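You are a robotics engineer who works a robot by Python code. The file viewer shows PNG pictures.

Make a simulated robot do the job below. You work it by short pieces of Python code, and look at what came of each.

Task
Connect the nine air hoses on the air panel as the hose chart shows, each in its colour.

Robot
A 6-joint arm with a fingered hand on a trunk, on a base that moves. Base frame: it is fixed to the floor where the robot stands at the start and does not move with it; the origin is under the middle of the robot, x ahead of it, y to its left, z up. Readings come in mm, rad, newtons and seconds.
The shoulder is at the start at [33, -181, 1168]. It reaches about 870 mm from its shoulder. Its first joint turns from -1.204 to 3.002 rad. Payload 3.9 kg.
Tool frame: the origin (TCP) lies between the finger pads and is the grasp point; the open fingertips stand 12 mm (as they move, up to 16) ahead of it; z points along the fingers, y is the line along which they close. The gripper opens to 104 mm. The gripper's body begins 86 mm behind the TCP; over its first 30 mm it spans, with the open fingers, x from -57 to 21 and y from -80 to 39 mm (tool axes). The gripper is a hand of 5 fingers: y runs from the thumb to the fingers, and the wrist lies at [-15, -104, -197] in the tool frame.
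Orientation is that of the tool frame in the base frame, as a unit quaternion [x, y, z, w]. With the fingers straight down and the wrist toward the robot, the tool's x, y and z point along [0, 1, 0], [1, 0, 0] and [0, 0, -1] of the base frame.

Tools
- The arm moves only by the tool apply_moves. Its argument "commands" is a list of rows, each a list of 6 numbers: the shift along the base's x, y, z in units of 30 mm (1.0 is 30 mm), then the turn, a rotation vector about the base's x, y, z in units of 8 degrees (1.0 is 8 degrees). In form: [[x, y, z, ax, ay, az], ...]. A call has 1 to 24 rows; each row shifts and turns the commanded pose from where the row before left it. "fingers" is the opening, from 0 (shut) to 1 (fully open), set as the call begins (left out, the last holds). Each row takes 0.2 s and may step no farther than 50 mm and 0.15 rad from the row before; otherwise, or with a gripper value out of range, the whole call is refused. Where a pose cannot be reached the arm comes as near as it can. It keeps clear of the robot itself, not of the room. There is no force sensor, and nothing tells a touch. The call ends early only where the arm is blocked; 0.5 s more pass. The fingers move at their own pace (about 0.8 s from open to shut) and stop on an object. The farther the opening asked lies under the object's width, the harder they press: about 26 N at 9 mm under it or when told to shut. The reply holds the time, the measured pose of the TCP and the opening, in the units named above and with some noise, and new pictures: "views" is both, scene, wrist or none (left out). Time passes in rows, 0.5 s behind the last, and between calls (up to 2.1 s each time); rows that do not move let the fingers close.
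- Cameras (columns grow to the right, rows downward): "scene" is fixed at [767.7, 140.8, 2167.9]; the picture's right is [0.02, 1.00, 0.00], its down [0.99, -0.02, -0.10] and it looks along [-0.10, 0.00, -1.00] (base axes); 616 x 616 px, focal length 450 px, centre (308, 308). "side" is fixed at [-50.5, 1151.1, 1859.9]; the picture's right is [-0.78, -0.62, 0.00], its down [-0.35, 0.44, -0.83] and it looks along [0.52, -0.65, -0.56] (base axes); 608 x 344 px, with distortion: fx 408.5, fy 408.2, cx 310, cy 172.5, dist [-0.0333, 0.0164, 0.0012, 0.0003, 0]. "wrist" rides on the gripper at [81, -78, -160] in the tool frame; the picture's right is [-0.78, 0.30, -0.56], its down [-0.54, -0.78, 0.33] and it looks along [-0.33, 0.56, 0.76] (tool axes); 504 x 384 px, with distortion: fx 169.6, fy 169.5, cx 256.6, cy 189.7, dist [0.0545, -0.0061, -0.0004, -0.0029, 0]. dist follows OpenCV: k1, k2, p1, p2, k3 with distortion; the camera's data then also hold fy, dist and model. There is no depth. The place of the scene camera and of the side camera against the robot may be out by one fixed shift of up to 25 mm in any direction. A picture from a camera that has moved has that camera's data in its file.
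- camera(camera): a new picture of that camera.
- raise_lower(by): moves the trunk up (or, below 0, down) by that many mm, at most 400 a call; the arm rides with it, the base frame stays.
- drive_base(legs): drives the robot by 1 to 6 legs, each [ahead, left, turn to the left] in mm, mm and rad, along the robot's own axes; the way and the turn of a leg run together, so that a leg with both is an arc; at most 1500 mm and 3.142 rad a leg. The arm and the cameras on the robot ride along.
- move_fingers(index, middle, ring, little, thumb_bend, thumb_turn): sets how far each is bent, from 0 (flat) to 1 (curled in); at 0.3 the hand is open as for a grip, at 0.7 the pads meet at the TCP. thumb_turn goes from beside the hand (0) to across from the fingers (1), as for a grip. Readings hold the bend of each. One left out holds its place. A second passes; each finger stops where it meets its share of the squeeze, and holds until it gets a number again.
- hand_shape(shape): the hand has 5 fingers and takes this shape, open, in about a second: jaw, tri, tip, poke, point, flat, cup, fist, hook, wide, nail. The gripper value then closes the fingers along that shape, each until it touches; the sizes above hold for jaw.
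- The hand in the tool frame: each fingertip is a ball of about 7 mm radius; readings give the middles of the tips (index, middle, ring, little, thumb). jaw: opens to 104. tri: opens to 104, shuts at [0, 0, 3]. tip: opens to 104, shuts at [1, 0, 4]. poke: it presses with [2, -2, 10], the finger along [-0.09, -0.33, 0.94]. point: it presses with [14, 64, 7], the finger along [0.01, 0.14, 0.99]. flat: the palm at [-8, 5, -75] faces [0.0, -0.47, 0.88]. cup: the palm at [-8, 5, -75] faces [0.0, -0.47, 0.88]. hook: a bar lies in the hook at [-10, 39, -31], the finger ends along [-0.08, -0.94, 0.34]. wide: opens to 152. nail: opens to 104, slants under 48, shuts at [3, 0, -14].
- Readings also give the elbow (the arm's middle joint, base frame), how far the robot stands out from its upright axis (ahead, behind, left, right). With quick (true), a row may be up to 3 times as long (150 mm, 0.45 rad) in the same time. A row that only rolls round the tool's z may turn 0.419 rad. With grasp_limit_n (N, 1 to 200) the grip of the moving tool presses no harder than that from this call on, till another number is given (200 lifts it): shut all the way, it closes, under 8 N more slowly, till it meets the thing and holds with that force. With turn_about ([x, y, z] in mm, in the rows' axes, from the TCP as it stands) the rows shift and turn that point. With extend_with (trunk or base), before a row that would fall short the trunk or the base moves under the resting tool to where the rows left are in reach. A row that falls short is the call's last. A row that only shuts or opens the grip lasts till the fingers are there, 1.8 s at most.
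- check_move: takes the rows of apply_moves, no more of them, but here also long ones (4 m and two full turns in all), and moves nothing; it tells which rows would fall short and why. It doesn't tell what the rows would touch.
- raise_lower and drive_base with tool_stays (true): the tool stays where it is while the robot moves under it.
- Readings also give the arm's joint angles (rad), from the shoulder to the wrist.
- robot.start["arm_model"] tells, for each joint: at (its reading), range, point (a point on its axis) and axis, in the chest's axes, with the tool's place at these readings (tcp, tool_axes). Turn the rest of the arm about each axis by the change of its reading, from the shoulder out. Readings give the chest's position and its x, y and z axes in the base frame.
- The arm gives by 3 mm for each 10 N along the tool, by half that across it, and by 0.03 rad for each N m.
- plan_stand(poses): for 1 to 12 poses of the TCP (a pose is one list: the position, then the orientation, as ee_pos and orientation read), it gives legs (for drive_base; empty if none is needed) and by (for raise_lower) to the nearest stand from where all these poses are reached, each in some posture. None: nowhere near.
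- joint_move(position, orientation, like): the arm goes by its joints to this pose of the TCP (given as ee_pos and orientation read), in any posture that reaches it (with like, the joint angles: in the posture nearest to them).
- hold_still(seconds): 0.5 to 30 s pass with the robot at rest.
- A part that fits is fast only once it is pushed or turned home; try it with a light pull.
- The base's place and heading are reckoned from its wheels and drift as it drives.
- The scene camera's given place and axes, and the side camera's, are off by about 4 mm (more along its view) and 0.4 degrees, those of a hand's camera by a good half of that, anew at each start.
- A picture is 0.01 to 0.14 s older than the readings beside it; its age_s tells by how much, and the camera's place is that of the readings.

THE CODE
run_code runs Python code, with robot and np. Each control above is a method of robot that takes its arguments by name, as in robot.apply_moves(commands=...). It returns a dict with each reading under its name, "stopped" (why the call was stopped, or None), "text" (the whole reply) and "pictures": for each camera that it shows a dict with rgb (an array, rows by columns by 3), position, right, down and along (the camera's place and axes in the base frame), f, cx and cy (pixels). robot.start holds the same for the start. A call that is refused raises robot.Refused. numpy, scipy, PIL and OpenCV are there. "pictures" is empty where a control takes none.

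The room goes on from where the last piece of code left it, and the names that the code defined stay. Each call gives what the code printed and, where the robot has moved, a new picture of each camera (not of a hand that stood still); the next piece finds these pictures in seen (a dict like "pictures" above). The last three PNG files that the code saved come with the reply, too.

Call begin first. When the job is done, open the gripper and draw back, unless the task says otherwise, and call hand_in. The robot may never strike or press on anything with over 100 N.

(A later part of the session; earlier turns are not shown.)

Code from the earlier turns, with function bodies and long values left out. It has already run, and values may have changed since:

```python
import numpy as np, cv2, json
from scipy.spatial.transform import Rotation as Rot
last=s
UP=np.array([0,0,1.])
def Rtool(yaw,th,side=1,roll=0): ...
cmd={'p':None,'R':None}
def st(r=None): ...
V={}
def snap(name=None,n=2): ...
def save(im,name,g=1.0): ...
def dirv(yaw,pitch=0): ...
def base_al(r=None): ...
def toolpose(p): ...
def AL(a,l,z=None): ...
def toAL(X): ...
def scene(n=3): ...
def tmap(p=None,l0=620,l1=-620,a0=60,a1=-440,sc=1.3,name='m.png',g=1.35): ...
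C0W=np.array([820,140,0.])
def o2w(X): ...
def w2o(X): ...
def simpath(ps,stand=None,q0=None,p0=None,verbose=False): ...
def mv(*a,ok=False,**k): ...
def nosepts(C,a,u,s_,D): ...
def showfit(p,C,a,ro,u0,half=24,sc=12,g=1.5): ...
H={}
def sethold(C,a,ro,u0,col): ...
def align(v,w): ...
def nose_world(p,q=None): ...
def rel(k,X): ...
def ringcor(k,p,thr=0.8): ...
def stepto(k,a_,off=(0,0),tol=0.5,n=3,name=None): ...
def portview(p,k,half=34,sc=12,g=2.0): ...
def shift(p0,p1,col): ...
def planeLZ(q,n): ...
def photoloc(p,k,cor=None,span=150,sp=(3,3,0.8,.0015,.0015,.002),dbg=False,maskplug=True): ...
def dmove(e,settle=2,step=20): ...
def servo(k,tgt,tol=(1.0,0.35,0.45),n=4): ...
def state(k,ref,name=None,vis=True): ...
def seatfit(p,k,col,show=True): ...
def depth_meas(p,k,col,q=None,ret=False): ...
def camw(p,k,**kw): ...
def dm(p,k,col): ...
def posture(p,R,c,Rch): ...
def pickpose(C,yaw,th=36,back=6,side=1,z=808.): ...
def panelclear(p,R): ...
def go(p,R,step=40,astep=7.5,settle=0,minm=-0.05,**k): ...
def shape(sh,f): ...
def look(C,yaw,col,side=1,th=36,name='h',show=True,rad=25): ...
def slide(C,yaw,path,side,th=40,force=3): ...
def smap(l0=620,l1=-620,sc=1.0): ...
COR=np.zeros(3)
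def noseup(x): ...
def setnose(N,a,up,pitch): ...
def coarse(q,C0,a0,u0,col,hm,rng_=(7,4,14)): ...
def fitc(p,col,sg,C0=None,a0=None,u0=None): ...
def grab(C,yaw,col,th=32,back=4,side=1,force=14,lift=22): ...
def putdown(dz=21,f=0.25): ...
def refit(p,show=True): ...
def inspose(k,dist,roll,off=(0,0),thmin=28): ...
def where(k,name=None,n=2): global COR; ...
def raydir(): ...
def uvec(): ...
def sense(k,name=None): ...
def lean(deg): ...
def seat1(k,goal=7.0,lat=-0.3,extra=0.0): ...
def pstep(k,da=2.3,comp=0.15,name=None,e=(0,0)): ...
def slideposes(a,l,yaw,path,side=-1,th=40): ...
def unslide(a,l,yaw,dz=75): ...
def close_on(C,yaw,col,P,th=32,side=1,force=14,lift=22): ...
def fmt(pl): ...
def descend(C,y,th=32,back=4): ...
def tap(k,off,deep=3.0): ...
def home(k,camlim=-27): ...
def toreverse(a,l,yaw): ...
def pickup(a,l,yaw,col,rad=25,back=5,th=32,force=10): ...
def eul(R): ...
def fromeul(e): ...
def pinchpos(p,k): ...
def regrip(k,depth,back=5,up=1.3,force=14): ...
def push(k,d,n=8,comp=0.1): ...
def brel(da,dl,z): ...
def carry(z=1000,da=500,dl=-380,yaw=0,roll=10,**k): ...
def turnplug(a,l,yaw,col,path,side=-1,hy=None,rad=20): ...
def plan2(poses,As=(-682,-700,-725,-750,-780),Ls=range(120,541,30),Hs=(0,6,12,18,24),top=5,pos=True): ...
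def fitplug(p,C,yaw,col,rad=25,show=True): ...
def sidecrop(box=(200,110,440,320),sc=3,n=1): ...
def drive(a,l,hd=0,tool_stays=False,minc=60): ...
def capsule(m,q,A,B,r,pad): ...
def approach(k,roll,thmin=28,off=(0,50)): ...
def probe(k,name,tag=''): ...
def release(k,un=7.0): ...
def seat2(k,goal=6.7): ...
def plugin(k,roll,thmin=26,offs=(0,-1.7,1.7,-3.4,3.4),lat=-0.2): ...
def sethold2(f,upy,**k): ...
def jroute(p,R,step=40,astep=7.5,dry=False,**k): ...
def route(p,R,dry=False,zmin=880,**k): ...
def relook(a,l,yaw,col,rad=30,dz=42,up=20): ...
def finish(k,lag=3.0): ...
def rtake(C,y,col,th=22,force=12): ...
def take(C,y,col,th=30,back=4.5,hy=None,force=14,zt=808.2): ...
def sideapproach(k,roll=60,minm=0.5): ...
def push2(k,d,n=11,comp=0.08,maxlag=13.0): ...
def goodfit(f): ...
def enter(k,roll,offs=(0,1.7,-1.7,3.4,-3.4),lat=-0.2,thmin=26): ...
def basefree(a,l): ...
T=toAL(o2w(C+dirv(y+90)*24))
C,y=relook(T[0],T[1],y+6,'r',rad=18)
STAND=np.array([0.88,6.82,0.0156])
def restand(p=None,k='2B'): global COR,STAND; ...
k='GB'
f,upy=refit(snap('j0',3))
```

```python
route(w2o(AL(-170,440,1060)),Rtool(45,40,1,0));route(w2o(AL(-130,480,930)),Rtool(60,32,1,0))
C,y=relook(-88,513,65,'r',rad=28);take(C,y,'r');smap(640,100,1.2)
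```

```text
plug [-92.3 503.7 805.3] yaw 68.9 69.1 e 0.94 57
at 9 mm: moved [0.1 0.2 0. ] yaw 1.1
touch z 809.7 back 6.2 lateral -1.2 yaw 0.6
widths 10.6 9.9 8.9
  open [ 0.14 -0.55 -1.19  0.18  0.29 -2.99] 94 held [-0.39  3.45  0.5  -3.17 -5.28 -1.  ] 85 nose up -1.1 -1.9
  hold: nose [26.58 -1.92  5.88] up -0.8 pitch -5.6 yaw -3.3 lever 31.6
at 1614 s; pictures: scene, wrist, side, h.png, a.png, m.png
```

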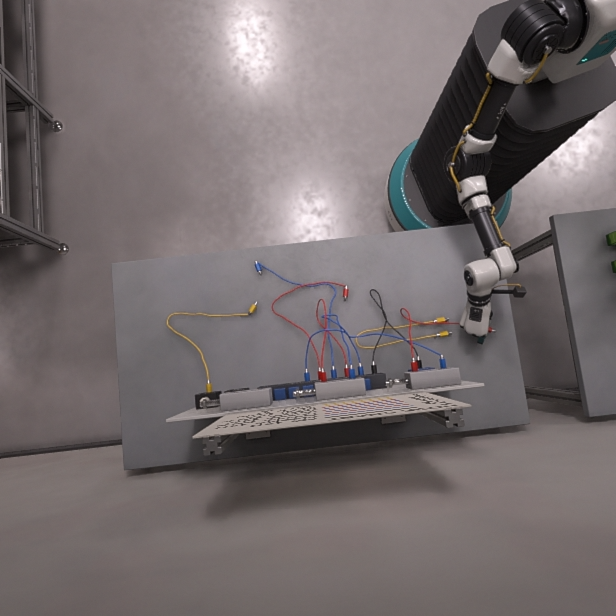

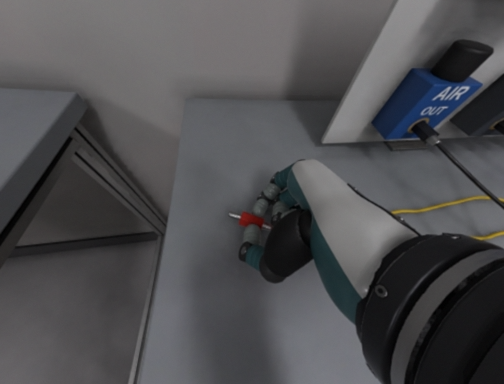

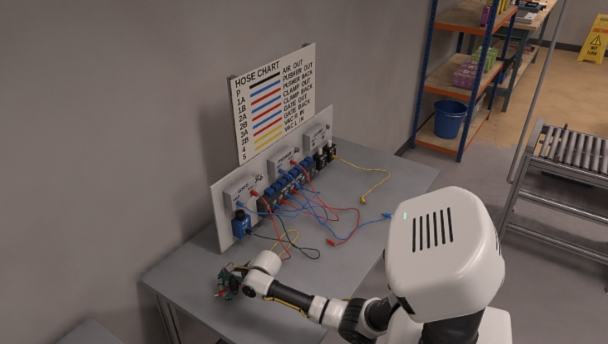

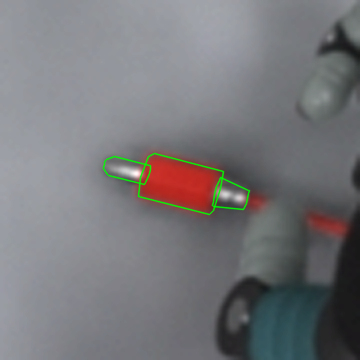

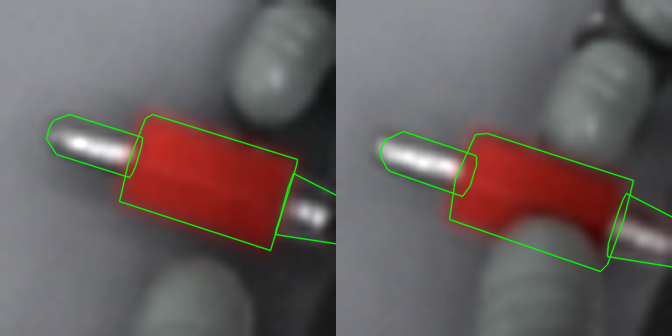

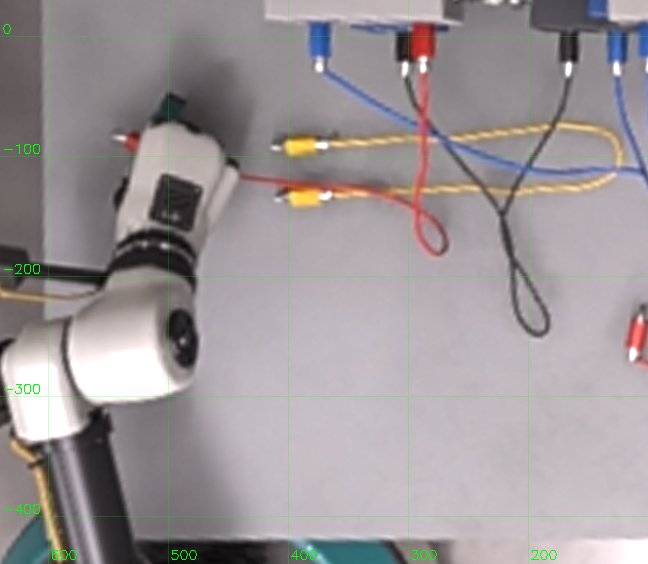

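```python
import inspect
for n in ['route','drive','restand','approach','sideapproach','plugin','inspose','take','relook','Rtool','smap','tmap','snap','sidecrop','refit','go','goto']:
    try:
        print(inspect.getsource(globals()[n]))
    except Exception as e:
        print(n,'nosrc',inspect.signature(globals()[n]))
print(H, cmd, base_al())
```

```text
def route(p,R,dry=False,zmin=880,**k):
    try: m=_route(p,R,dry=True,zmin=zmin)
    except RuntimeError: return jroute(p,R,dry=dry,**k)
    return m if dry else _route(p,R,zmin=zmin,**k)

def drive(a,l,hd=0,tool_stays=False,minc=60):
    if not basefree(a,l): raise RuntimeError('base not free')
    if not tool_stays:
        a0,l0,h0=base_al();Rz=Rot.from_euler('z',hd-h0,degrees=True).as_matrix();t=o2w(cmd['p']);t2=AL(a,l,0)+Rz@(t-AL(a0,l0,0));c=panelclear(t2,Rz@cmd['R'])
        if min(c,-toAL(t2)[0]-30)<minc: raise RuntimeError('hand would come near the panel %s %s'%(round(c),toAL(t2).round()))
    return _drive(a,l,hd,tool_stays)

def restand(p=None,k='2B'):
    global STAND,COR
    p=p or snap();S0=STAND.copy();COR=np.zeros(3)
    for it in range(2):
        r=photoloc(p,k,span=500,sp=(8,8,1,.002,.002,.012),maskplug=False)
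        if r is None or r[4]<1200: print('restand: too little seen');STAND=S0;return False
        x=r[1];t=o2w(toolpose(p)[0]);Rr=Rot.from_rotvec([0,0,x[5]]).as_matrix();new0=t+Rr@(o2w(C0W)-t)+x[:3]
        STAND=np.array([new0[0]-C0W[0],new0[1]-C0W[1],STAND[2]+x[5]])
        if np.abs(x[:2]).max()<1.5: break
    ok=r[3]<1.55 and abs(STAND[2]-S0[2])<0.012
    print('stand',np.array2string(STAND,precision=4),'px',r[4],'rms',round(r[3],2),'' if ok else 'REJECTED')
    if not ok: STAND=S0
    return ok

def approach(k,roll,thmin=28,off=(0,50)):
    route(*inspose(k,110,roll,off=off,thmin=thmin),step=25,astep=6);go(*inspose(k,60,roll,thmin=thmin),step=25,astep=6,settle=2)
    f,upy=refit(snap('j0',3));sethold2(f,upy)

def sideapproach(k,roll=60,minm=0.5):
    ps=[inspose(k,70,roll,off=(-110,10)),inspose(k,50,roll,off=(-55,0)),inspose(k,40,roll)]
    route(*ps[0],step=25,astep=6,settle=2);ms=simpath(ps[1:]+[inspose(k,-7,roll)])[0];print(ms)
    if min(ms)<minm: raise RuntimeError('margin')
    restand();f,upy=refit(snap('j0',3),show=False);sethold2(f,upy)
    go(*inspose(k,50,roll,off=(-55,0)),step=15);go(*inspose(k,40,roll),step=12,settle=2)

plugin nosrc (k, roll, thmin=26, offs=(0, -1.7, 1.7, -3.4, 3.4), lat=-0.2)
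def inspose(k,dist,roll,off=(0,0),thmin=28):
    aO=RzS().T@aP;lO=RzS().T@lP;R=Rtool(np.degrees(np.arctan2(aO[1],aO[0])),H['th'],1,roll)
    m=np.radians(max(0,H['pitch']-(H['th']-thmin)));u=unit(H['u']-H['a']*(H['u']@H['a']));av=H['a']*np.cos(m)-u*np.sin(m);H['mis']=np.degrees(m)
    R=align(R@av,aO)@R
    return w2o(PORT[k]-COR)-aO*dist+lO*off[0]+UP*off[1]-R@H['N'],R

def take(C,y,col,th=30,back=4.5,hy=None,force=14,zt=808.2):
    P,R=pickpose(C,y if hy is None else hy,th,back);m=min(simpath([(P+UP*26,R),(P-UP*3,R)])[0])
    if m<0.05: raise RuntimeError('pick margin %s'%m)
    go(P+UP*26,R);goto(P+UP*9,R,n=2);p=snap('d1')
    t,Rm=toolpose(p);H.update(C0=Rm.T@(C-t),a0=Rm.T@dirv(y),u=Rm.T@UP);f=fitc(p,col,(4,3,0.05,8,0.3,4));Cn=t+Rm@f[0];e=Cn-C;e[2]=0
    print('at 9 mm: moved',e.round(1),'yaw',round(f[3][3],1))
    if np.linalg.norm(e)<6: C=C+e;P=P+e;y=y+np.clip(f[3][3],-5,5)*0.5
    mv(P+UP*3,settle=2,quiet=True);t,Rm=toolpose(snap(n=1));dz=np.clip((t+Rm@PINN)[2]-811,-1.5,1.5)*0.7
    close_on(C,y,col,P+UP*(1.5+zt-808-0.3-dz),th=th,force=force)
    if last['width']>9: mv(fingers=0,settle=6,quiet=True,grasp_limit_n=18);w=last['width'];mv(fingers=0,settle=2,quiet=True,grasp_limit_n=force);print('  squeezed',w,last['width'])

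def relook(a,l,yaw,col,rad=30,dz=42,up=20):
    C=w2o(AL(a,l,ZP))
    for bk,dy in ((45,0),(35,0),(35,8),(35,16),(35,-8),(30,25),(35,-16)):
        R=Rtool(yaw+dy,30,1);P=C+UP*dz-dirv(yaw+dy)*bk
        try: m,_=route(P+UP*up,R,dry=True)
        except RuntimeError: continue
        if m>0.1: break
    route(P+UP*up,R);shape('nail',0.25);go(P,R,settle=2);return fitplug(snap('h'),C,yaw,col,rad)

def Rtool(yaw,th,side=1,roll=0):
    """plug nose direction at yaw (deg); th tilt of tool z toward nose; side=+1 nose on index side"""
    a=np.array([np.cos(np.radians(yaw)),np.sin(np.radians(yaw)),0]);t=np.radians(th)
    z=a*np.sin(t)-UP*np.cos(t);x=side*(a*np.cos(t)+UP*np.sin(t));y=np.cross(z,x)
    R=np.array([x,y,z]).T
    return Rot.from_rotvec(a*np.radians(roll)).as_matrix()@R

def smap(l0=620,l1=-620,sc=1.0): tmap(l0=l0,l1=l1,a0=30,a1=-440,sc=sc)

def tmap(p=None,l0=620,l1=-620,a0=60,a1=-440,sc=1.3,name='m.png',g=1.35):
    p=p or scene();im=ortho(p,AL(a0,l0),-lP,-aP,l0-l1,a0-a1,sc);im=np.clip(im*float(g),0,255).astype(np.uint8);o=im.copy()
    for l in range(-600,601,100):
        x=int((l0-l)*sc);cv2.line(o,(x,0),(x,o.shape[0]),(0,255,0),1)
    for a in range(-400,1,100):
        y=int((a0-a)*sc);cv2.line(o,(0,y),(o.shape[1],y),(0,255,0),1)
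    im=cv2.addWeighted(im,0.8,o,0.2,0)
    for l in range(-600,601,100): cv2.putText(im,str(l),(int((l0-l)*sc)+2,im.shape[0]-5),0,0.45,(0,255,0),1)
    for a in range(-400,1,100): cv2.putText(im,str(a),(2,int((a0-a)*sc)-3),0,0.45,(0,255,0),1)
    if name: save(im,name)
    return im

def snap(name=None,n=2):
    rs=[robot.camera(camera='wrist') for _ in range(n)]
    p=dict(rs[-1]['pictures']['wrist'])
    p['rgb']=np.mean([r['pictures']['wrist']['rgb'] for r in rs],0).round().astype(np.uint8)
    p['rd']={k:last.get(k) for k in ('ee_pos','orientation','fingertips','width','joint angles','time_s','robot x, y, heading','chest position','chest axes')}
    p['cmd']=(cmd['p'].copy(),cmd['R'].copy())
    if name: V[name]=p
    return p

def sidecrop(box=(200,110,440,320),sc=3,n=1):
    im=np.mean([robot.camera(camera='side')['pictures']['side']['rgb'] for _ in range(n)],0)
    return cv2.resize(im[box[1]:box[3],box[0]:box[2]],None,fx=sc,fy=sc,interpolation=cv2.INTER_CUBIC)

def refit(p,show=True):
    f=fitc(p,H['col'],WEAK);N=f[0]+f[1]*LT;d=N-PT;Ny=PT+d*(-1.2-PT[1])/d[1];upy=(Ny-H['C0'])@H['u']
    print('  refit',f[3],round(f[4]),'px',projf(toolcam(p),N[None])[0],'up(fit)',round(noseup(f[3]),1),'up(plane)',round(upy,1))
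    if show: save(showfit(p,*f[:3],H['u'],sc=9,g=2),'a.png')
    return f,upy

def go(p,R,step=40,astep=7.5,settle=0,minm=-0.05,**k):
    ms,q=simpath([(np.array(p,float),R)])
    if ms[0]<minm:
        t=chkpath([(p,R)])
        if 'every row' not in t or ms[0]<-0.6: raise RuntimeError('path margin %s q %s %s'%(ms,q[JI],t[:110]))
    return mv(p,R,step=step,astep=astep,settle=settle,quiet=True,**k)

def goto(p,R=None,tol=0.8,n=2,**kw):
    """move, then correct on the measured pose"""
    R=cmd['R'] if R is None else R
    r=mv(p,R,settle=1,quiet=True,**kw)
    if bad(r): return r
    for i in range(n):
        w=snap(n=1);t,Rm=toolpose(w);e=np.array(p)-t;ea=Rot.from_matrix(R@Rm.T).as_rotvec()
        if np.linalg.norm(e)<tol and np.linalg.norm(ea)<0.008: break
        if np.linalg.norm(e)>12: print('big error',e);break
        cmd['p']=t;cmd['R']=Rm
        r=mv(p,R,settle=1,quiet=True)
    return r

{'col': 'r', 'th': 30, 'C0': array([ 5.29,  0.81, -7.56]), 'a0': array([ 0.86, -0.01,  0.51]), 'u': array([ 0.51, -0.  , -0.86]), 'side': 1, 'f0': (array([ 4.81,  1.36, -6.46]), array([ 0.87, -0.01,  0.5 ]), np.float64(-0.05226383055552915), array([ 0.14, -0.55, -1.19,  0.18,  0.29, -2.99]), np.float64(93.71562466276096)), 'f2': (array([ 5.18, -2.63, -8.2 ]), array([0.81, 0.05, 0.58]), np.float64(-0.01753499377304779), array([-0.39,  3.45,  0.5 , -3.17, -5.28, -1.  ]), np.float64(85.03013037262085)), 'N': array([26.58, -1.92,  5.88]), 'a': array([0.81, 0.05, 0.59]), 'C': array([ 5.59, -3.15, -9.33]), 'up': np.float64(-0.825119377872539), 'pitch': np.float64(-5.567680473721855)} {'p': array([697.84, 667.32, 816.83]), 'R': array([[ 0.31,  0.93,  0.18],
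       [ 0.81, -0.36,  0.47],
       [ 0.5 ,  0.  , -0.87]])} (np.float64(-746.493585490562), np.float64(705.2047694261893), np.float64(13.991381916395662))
at 1614 s; pictures: none, as the robot has not moved
```

```python
smap(l0=700,l1=-560,sc=1.0)
save(sidecrop((150,60,500,330),3),'s.png')
p=snap('w');save(cv2.resize(p['rgb'],None,fx=2,fy=2),'w.png')
print(toAL(o2w(cmd['p'])),last['width'])
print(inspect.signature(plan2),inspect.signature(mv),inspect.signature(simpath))
```

```text
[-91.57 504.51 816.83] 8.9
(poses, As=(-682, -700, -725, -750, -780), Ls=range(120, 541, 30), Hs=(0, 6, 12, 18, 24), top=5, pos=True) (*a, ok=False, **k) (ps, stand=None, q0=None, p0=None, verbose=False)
at 1614 s; pictures: m.png, s.png, w.png
```

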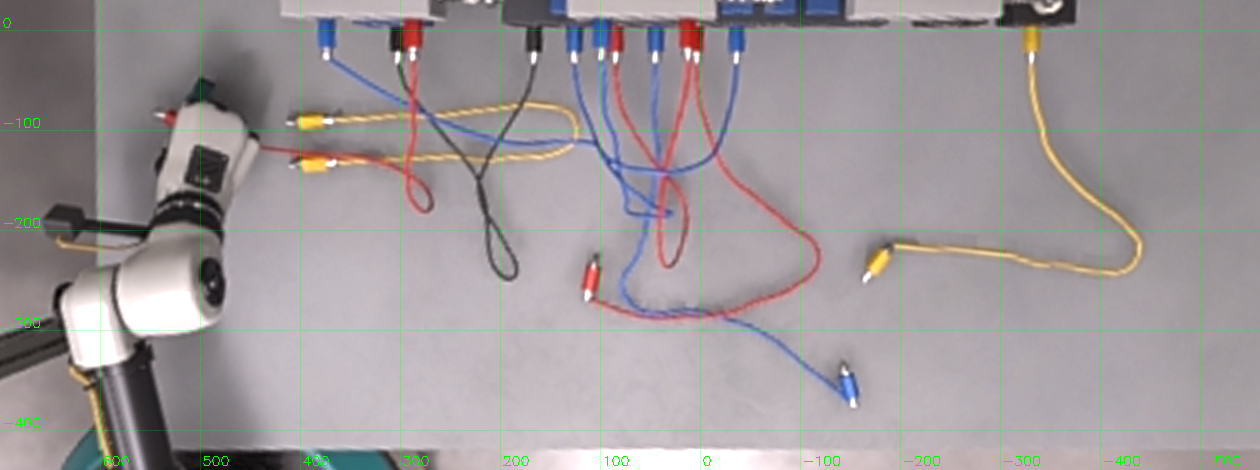

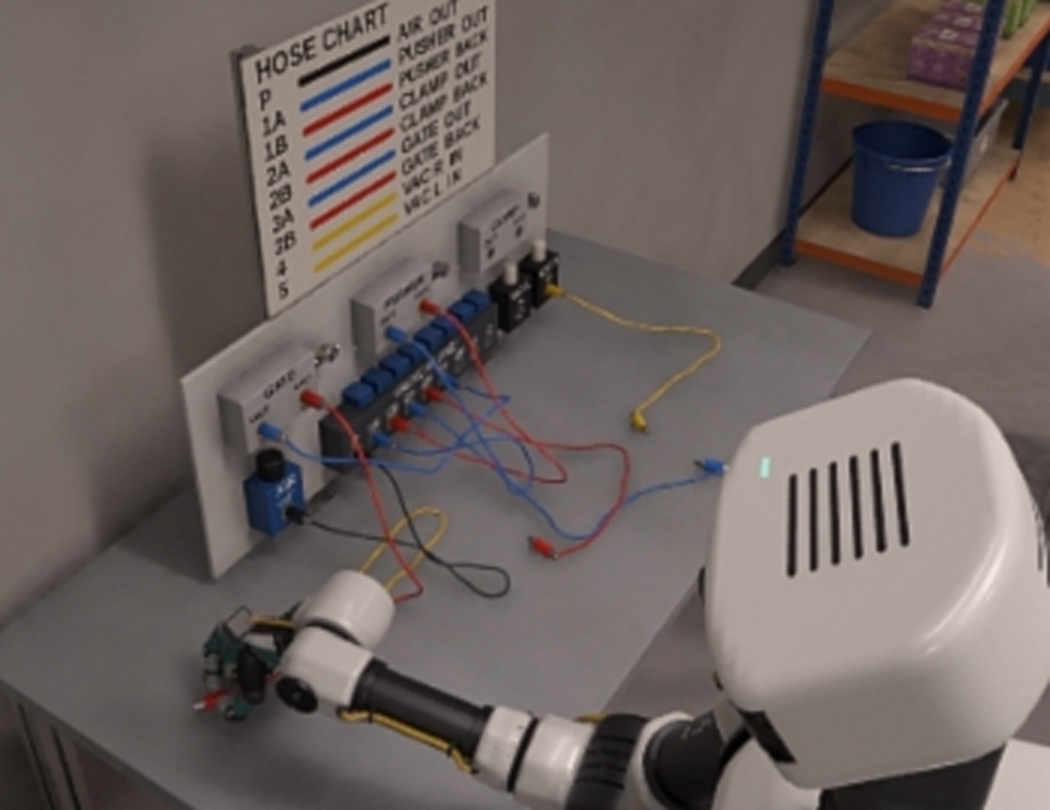

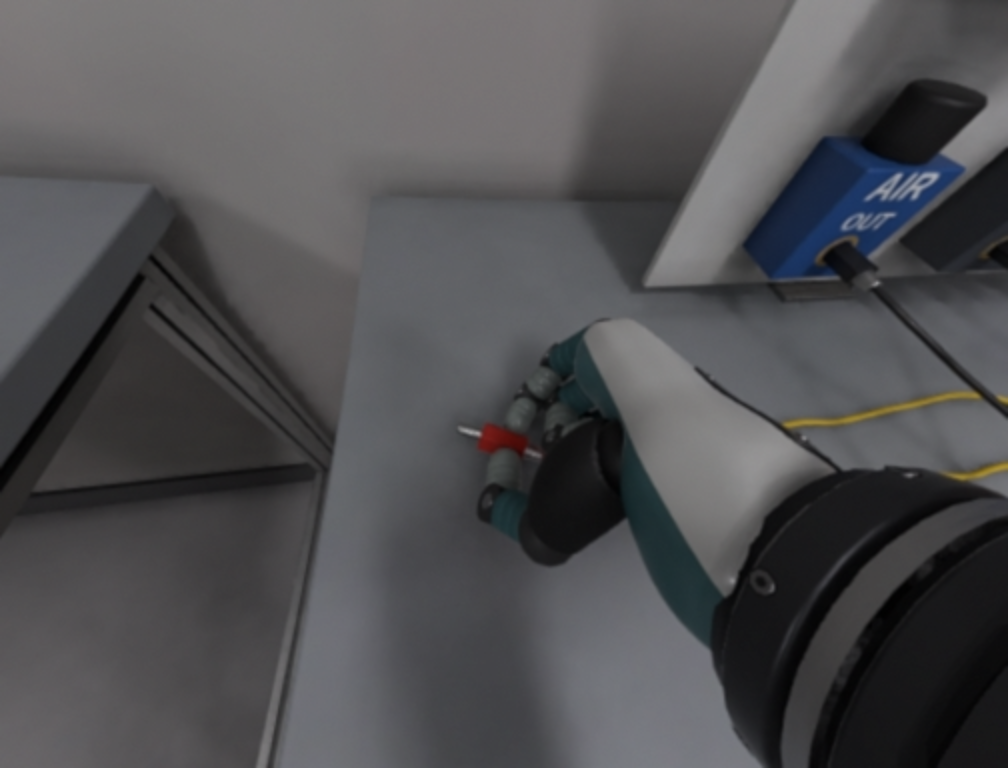

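```python
def hp(a,l,z,yaw,th=30,roll=0):
    return w2o(AL(a,l,z)),Rtool(yaw-np.degrees(STAND[2]),th,1,roll)
go(cmd['p']+UP*60,cmd['R'],step=20)
for ps in [(-150,490,960,50,35),(-190,470,1050,30,45),(-200,440,1100,15,55),(-200,400,1150,10,60),(-190,430,1150,10,60),(-190,430,1200,10,65)]:
    try: print(ps,route(*hp(*ps),dry=True)[0])
    except Exception as e: print(ps,'x',str(e)[:60])
print(last['width'])
```

```text
(-150, 490, 960, 50, 35) 1.81
(-190, 470, 1050, 30, 45) 0.98
(-200, 440, 1100, 15, 55) 0.88
(-200, 400, 1150, 10, 60) 0.77
(-190, 430, 1150, 10, 60) 0.97
(-190, 430, 1200, 10, 65) 0.87
8.9
at 1615 s; pictures: scene, wrist, side
```

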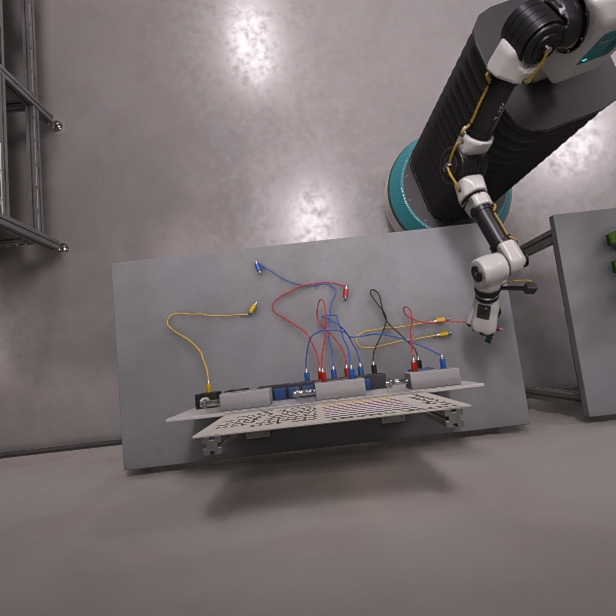

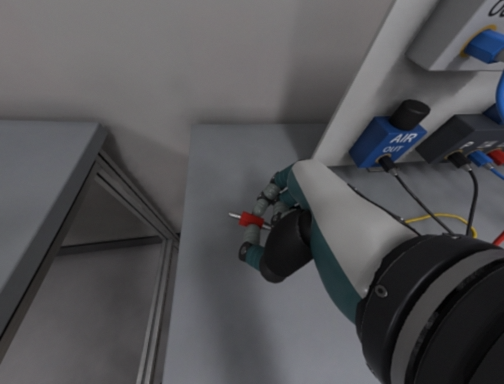

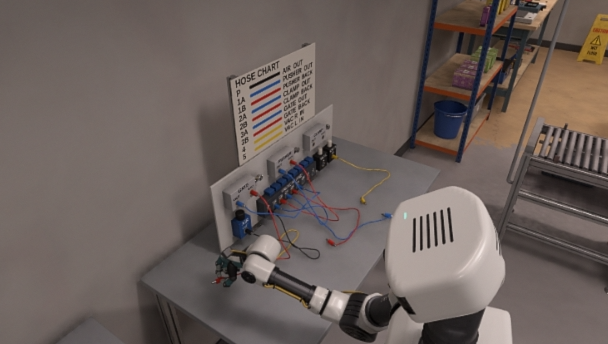

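```python
route(*hp(-150,490,960,50,35),step=25,astep=5)
s1=sidecrop((180,110,420,300),3)
route(*hp(-190,470,1050,30,45),step=25,astep=5)
s2=sidecrop((180,110,420,300),3)
route(*hp(-190,430,1150,10,60),step=25,astep=5,settle=2)
s3=sidecrop((180,110,420,300),3)
save(np.hstack([s1,s2,s3]),'s.png');print(last['width']);smap(l0=700,l1=-560)
```

```text
7.8
at 1622 s; pictures: scene, wrist, side, m.png
```

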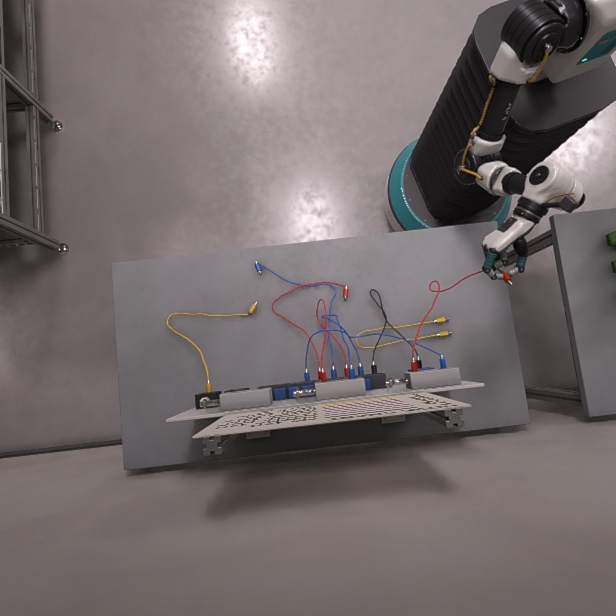

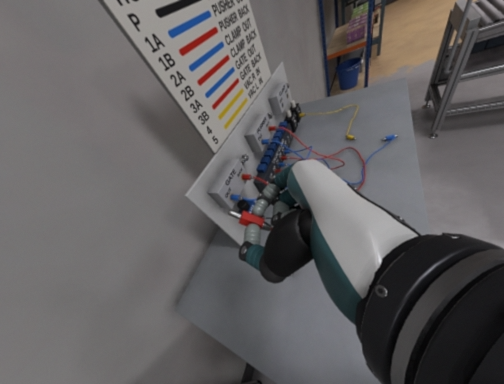

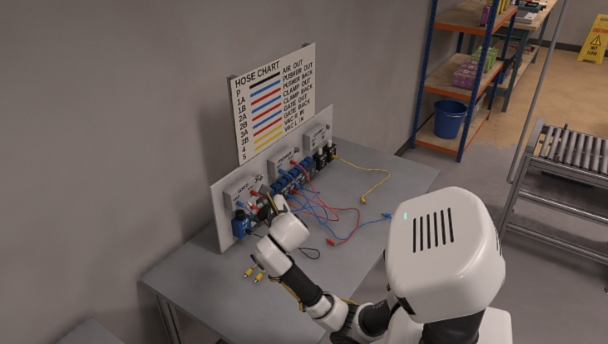

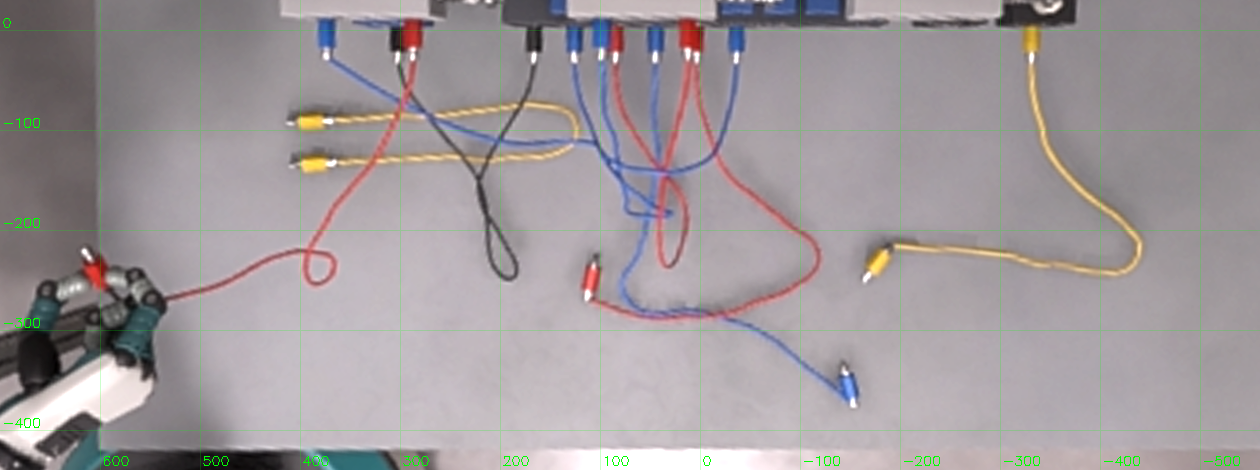

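```python
def zoomscene(l0,l1,a0=20,a1=-400,sc=2.5,n=3,z=None):
    ps=[scene() for _ in range(n)];p=dict(ps[-1]);p['rgb']=np.mean([q['rgb'] for q in ps],0).round().astype(np.uint8)
    return tmap(p,l0=l0,l1=l1,a0=a0,a1=a1,sc=sc,name=None)
z0=zoomscene(660,200)
drive(-747,560,12)
print(toAL(o2w(cmd['p'])),last['width'])
z1=zoomscene(560,100)
save(np.hstack([z0,z1]),'m.png');save(sidecrop((180,110,420,300),4,n=3),'s.png')
```

```text
base a,l,hd [-746.8  557.6   11.6]
[-199.08  259.97 1152.1 ] 7.8
at 1624 s; pictures: scene, wrist, side, s.png
```

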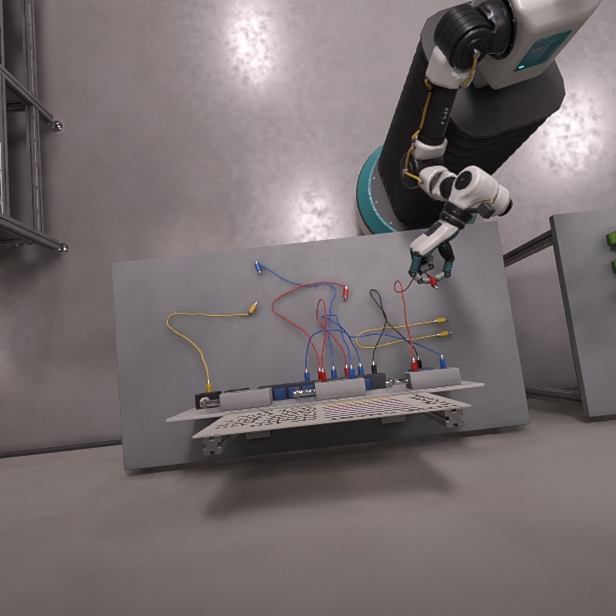

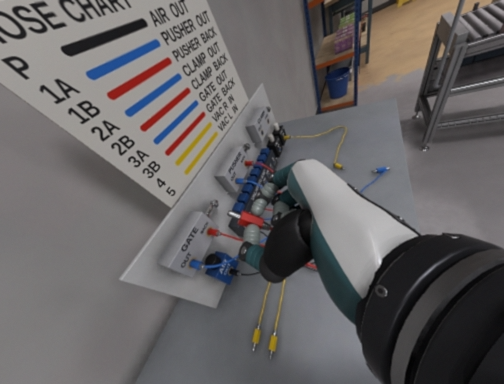

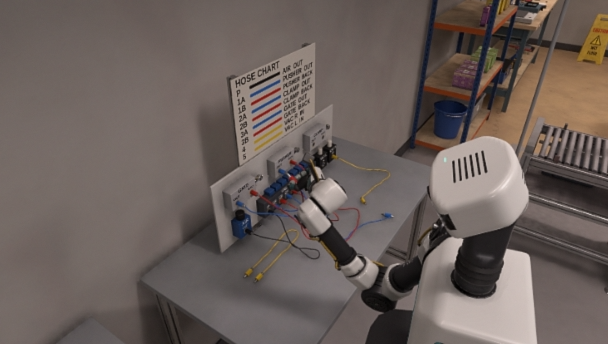

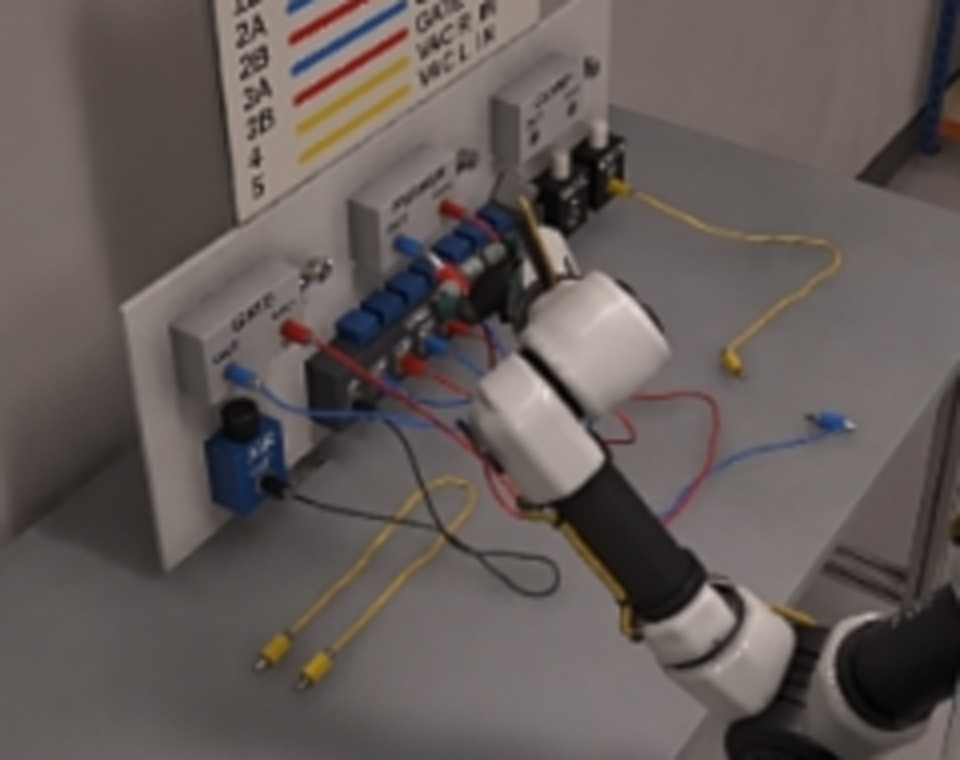

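```python
drive(-740,440,10)
print(toAL(o2w(cmd['p'])),last['width'])
z2=zoomscene(460,0)
save(np.hstack([z1,z2]),'m.png')
```

```text
base a,l,hd [-741.3  437.6   10. ]
[-195.79  131.86 1152.6 ] 7.5
at 1627 s; pictures: scene, wrist, side
```

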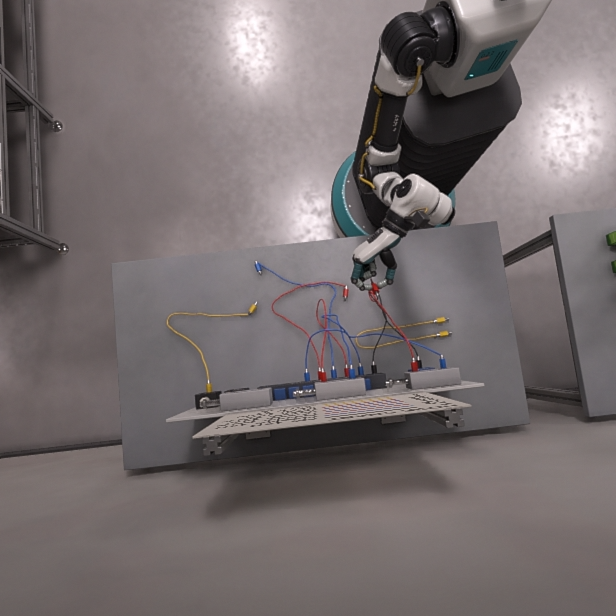

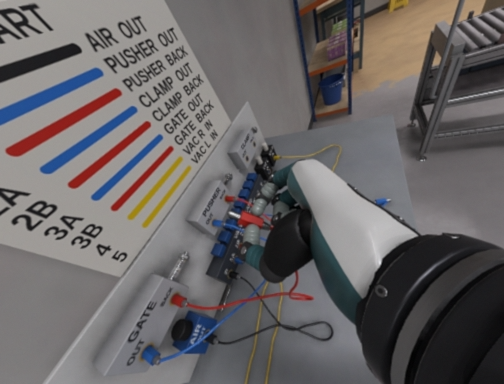

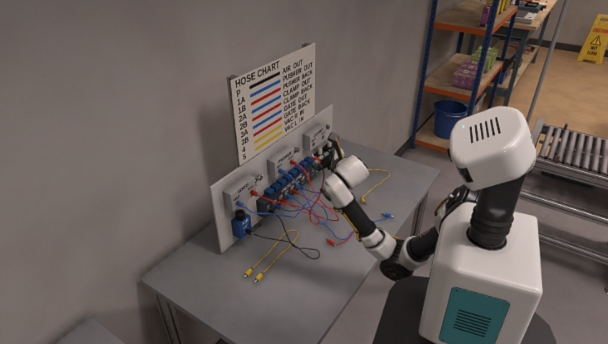

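```python
p=snap('w',4);w=cv2.resize(p['rgb'][170:384,140:380],None,fx=4,fy=4,interpolation=cv2.INTER_CUBIC)
save(np.clip(w*1.5,0,255).astype(np.uint8),'w.png');save(sidecrop((220,130,400,280),6,n=4),'s.png');save(z2,'m.png')
```

```text
at 1627 s; pictures: w.png, s.png, m.png
```

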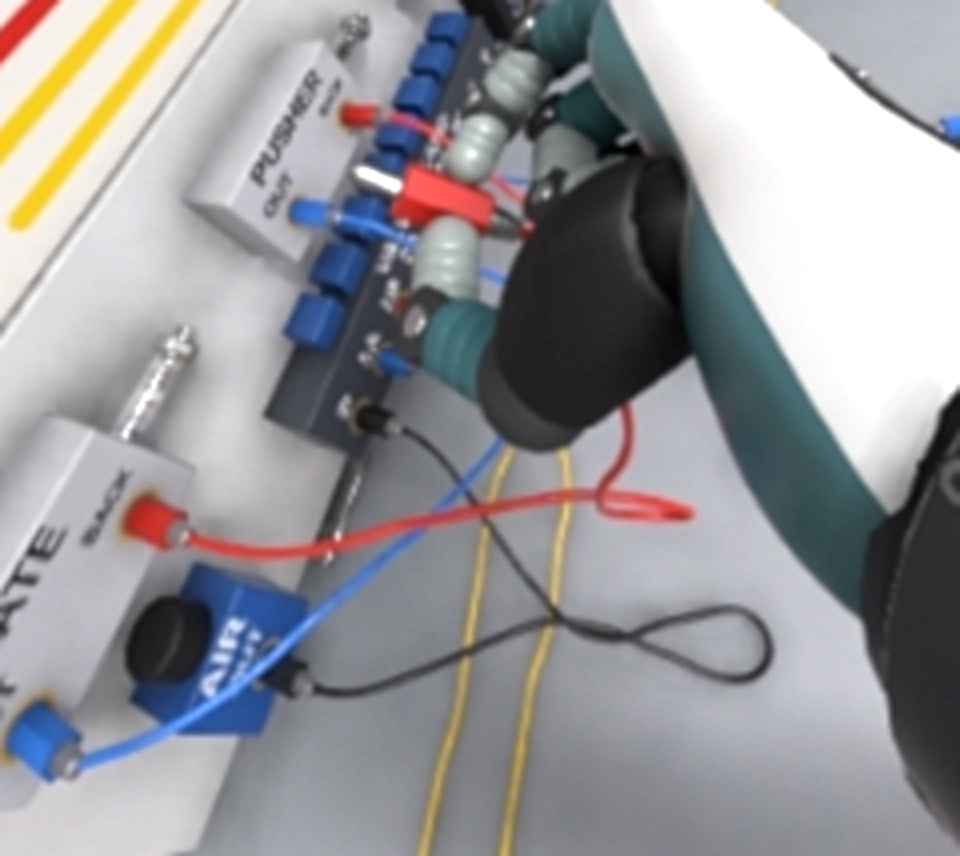

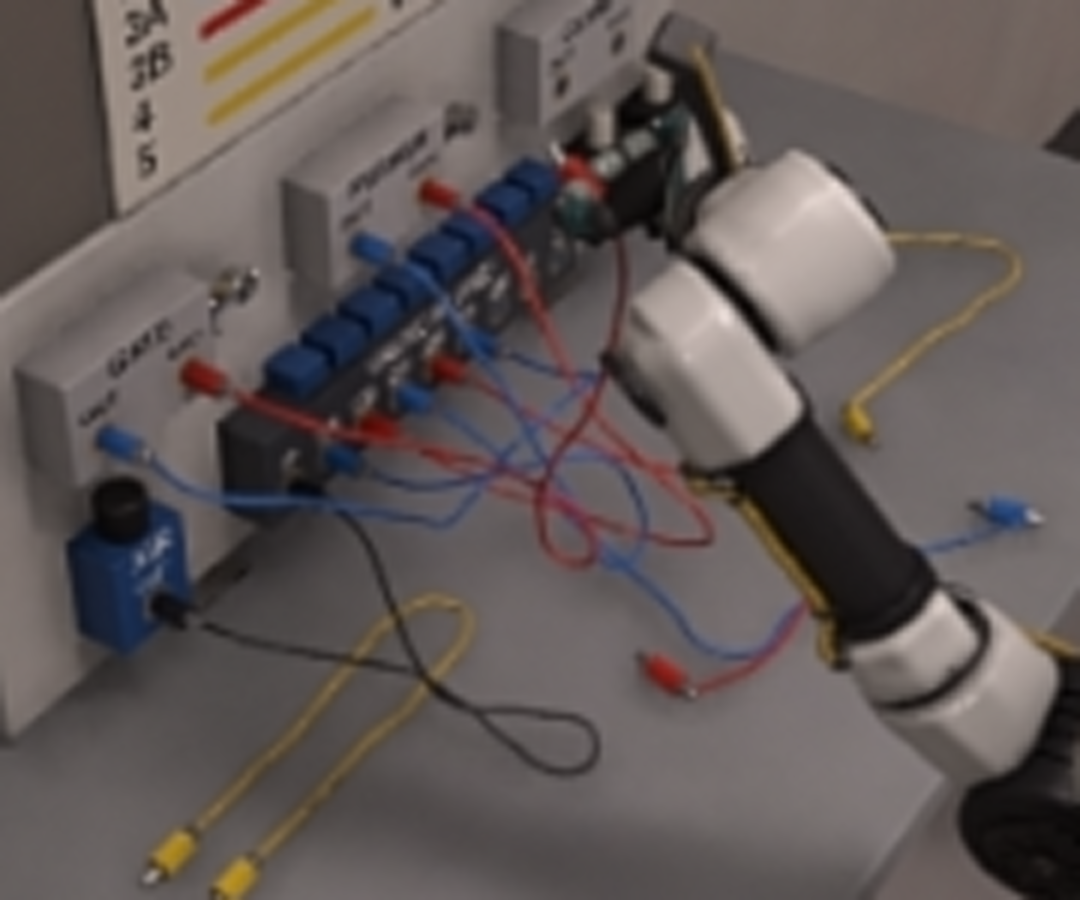

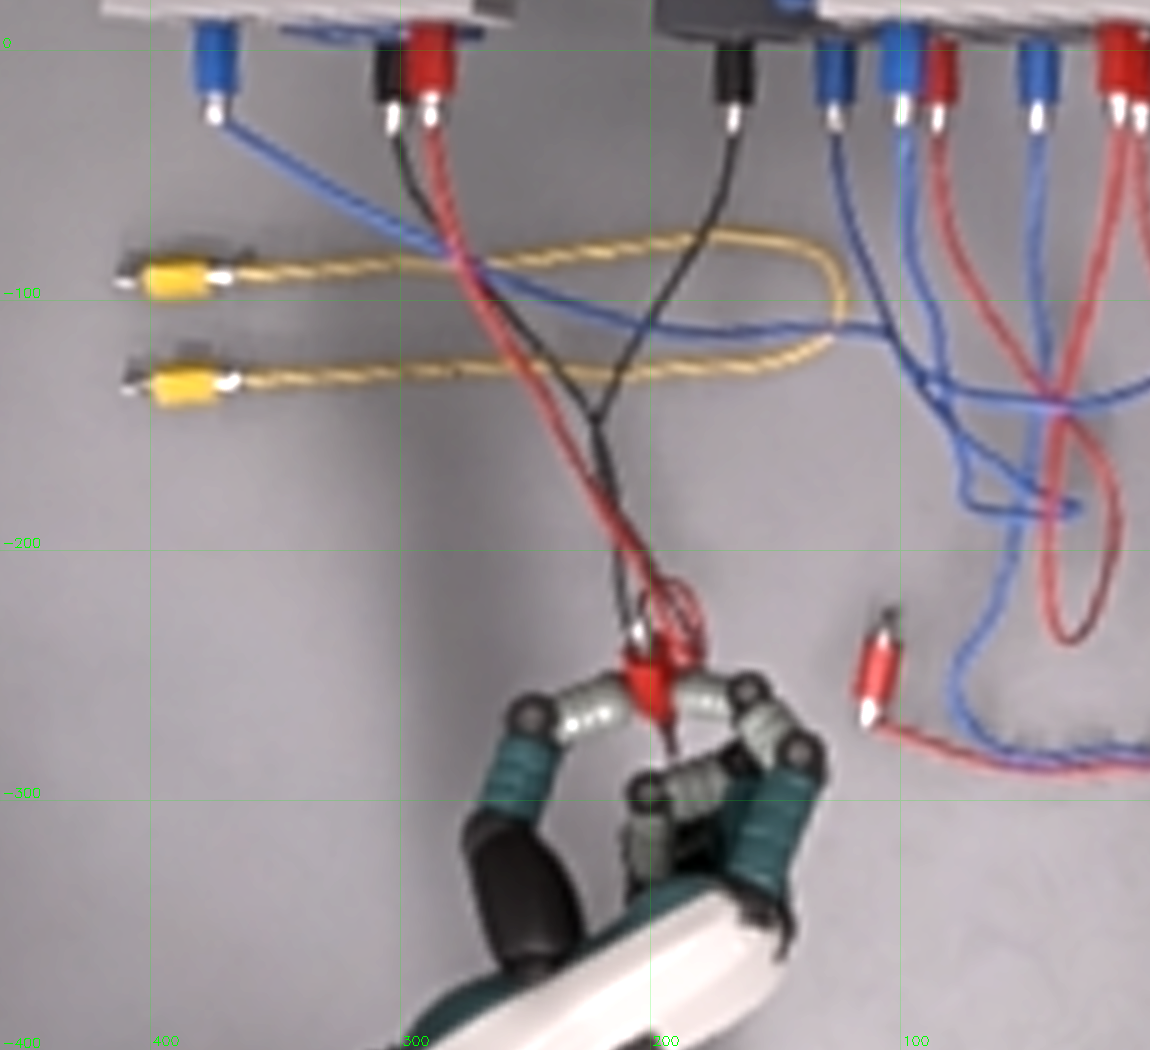

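```python
drive(-735,320,10)
print(toAL(o2w(cmd['p'])),last['width'])
def look3(l0,l1,wbox=(140,170,380,384),sbox=(220,130,400,280)):
    p=snap('w',3);w=cv2.resize(p['rgb'][wbox[1]:wbox[3],wbox[0]:wbox[2]],None,fx=4,fy=4,interpolation=cv2.INTER_CUBIC)
    a=np.clip(w*1.4,0,255).astype(np.uint8);b=np.clip(sidecrop(sbox,5,n=3)*1.3,0,255).astype(np.uint8);c=zoomscene(l0,l1,sc=2.0)
    h=max(x.shape[0] for x in (a,b,c));im=np.hstack([np.pad(x,((0,h-x.shape[0]),(0,0),(0,0))) for x in (a,b,c)])
    save(cv2.resize(im,None,fx=0.72,fy=0.72,interpolation=cv2.INTER_AREA),'m.png')
look3(380,-80)
```

```text
base a,l,hd [-736.3  319.    10.2]
[-187.77   12.12 1152.7 ] 8.3
at 1629 s; pictures: scene, wrist, side
```

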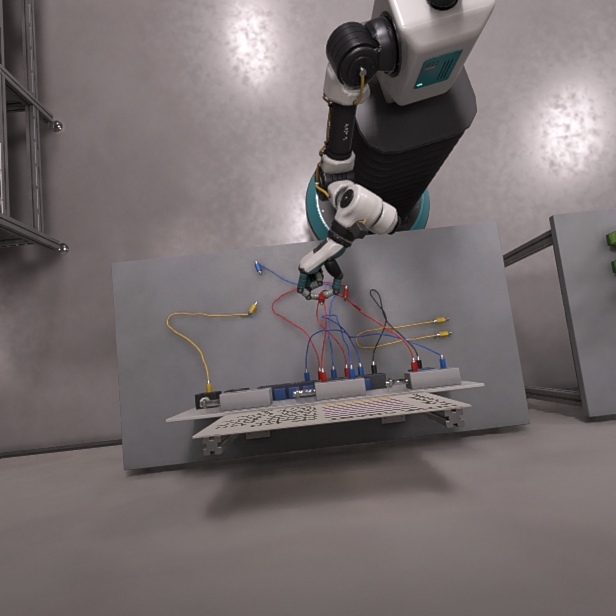

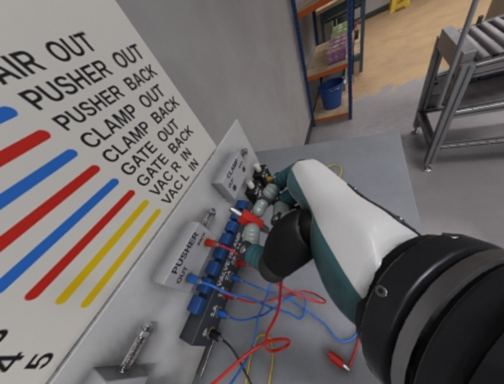

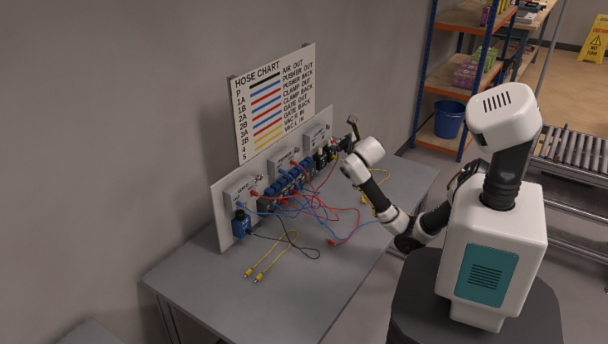

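```python
p=snap('w',3);w=cv2.resize(p['rgb'][180:384,170:380],None,fx=4,fy=4,interpolation=cv2.INTER_CUBIC)
save(np.clip(w*1.4,0,255).astype(np.uint8),'w.png');save(np.clip(sidecrop((230,120,400,270),6,n=3)*1.3,0,255).astype(np.uint8),'s.png');save(zoomscene(380,-80,sc=2),'m.png')
print(last['width'])
```

```text
8.3
at 1629 s; pictures: w.png, s.png, m.png
```

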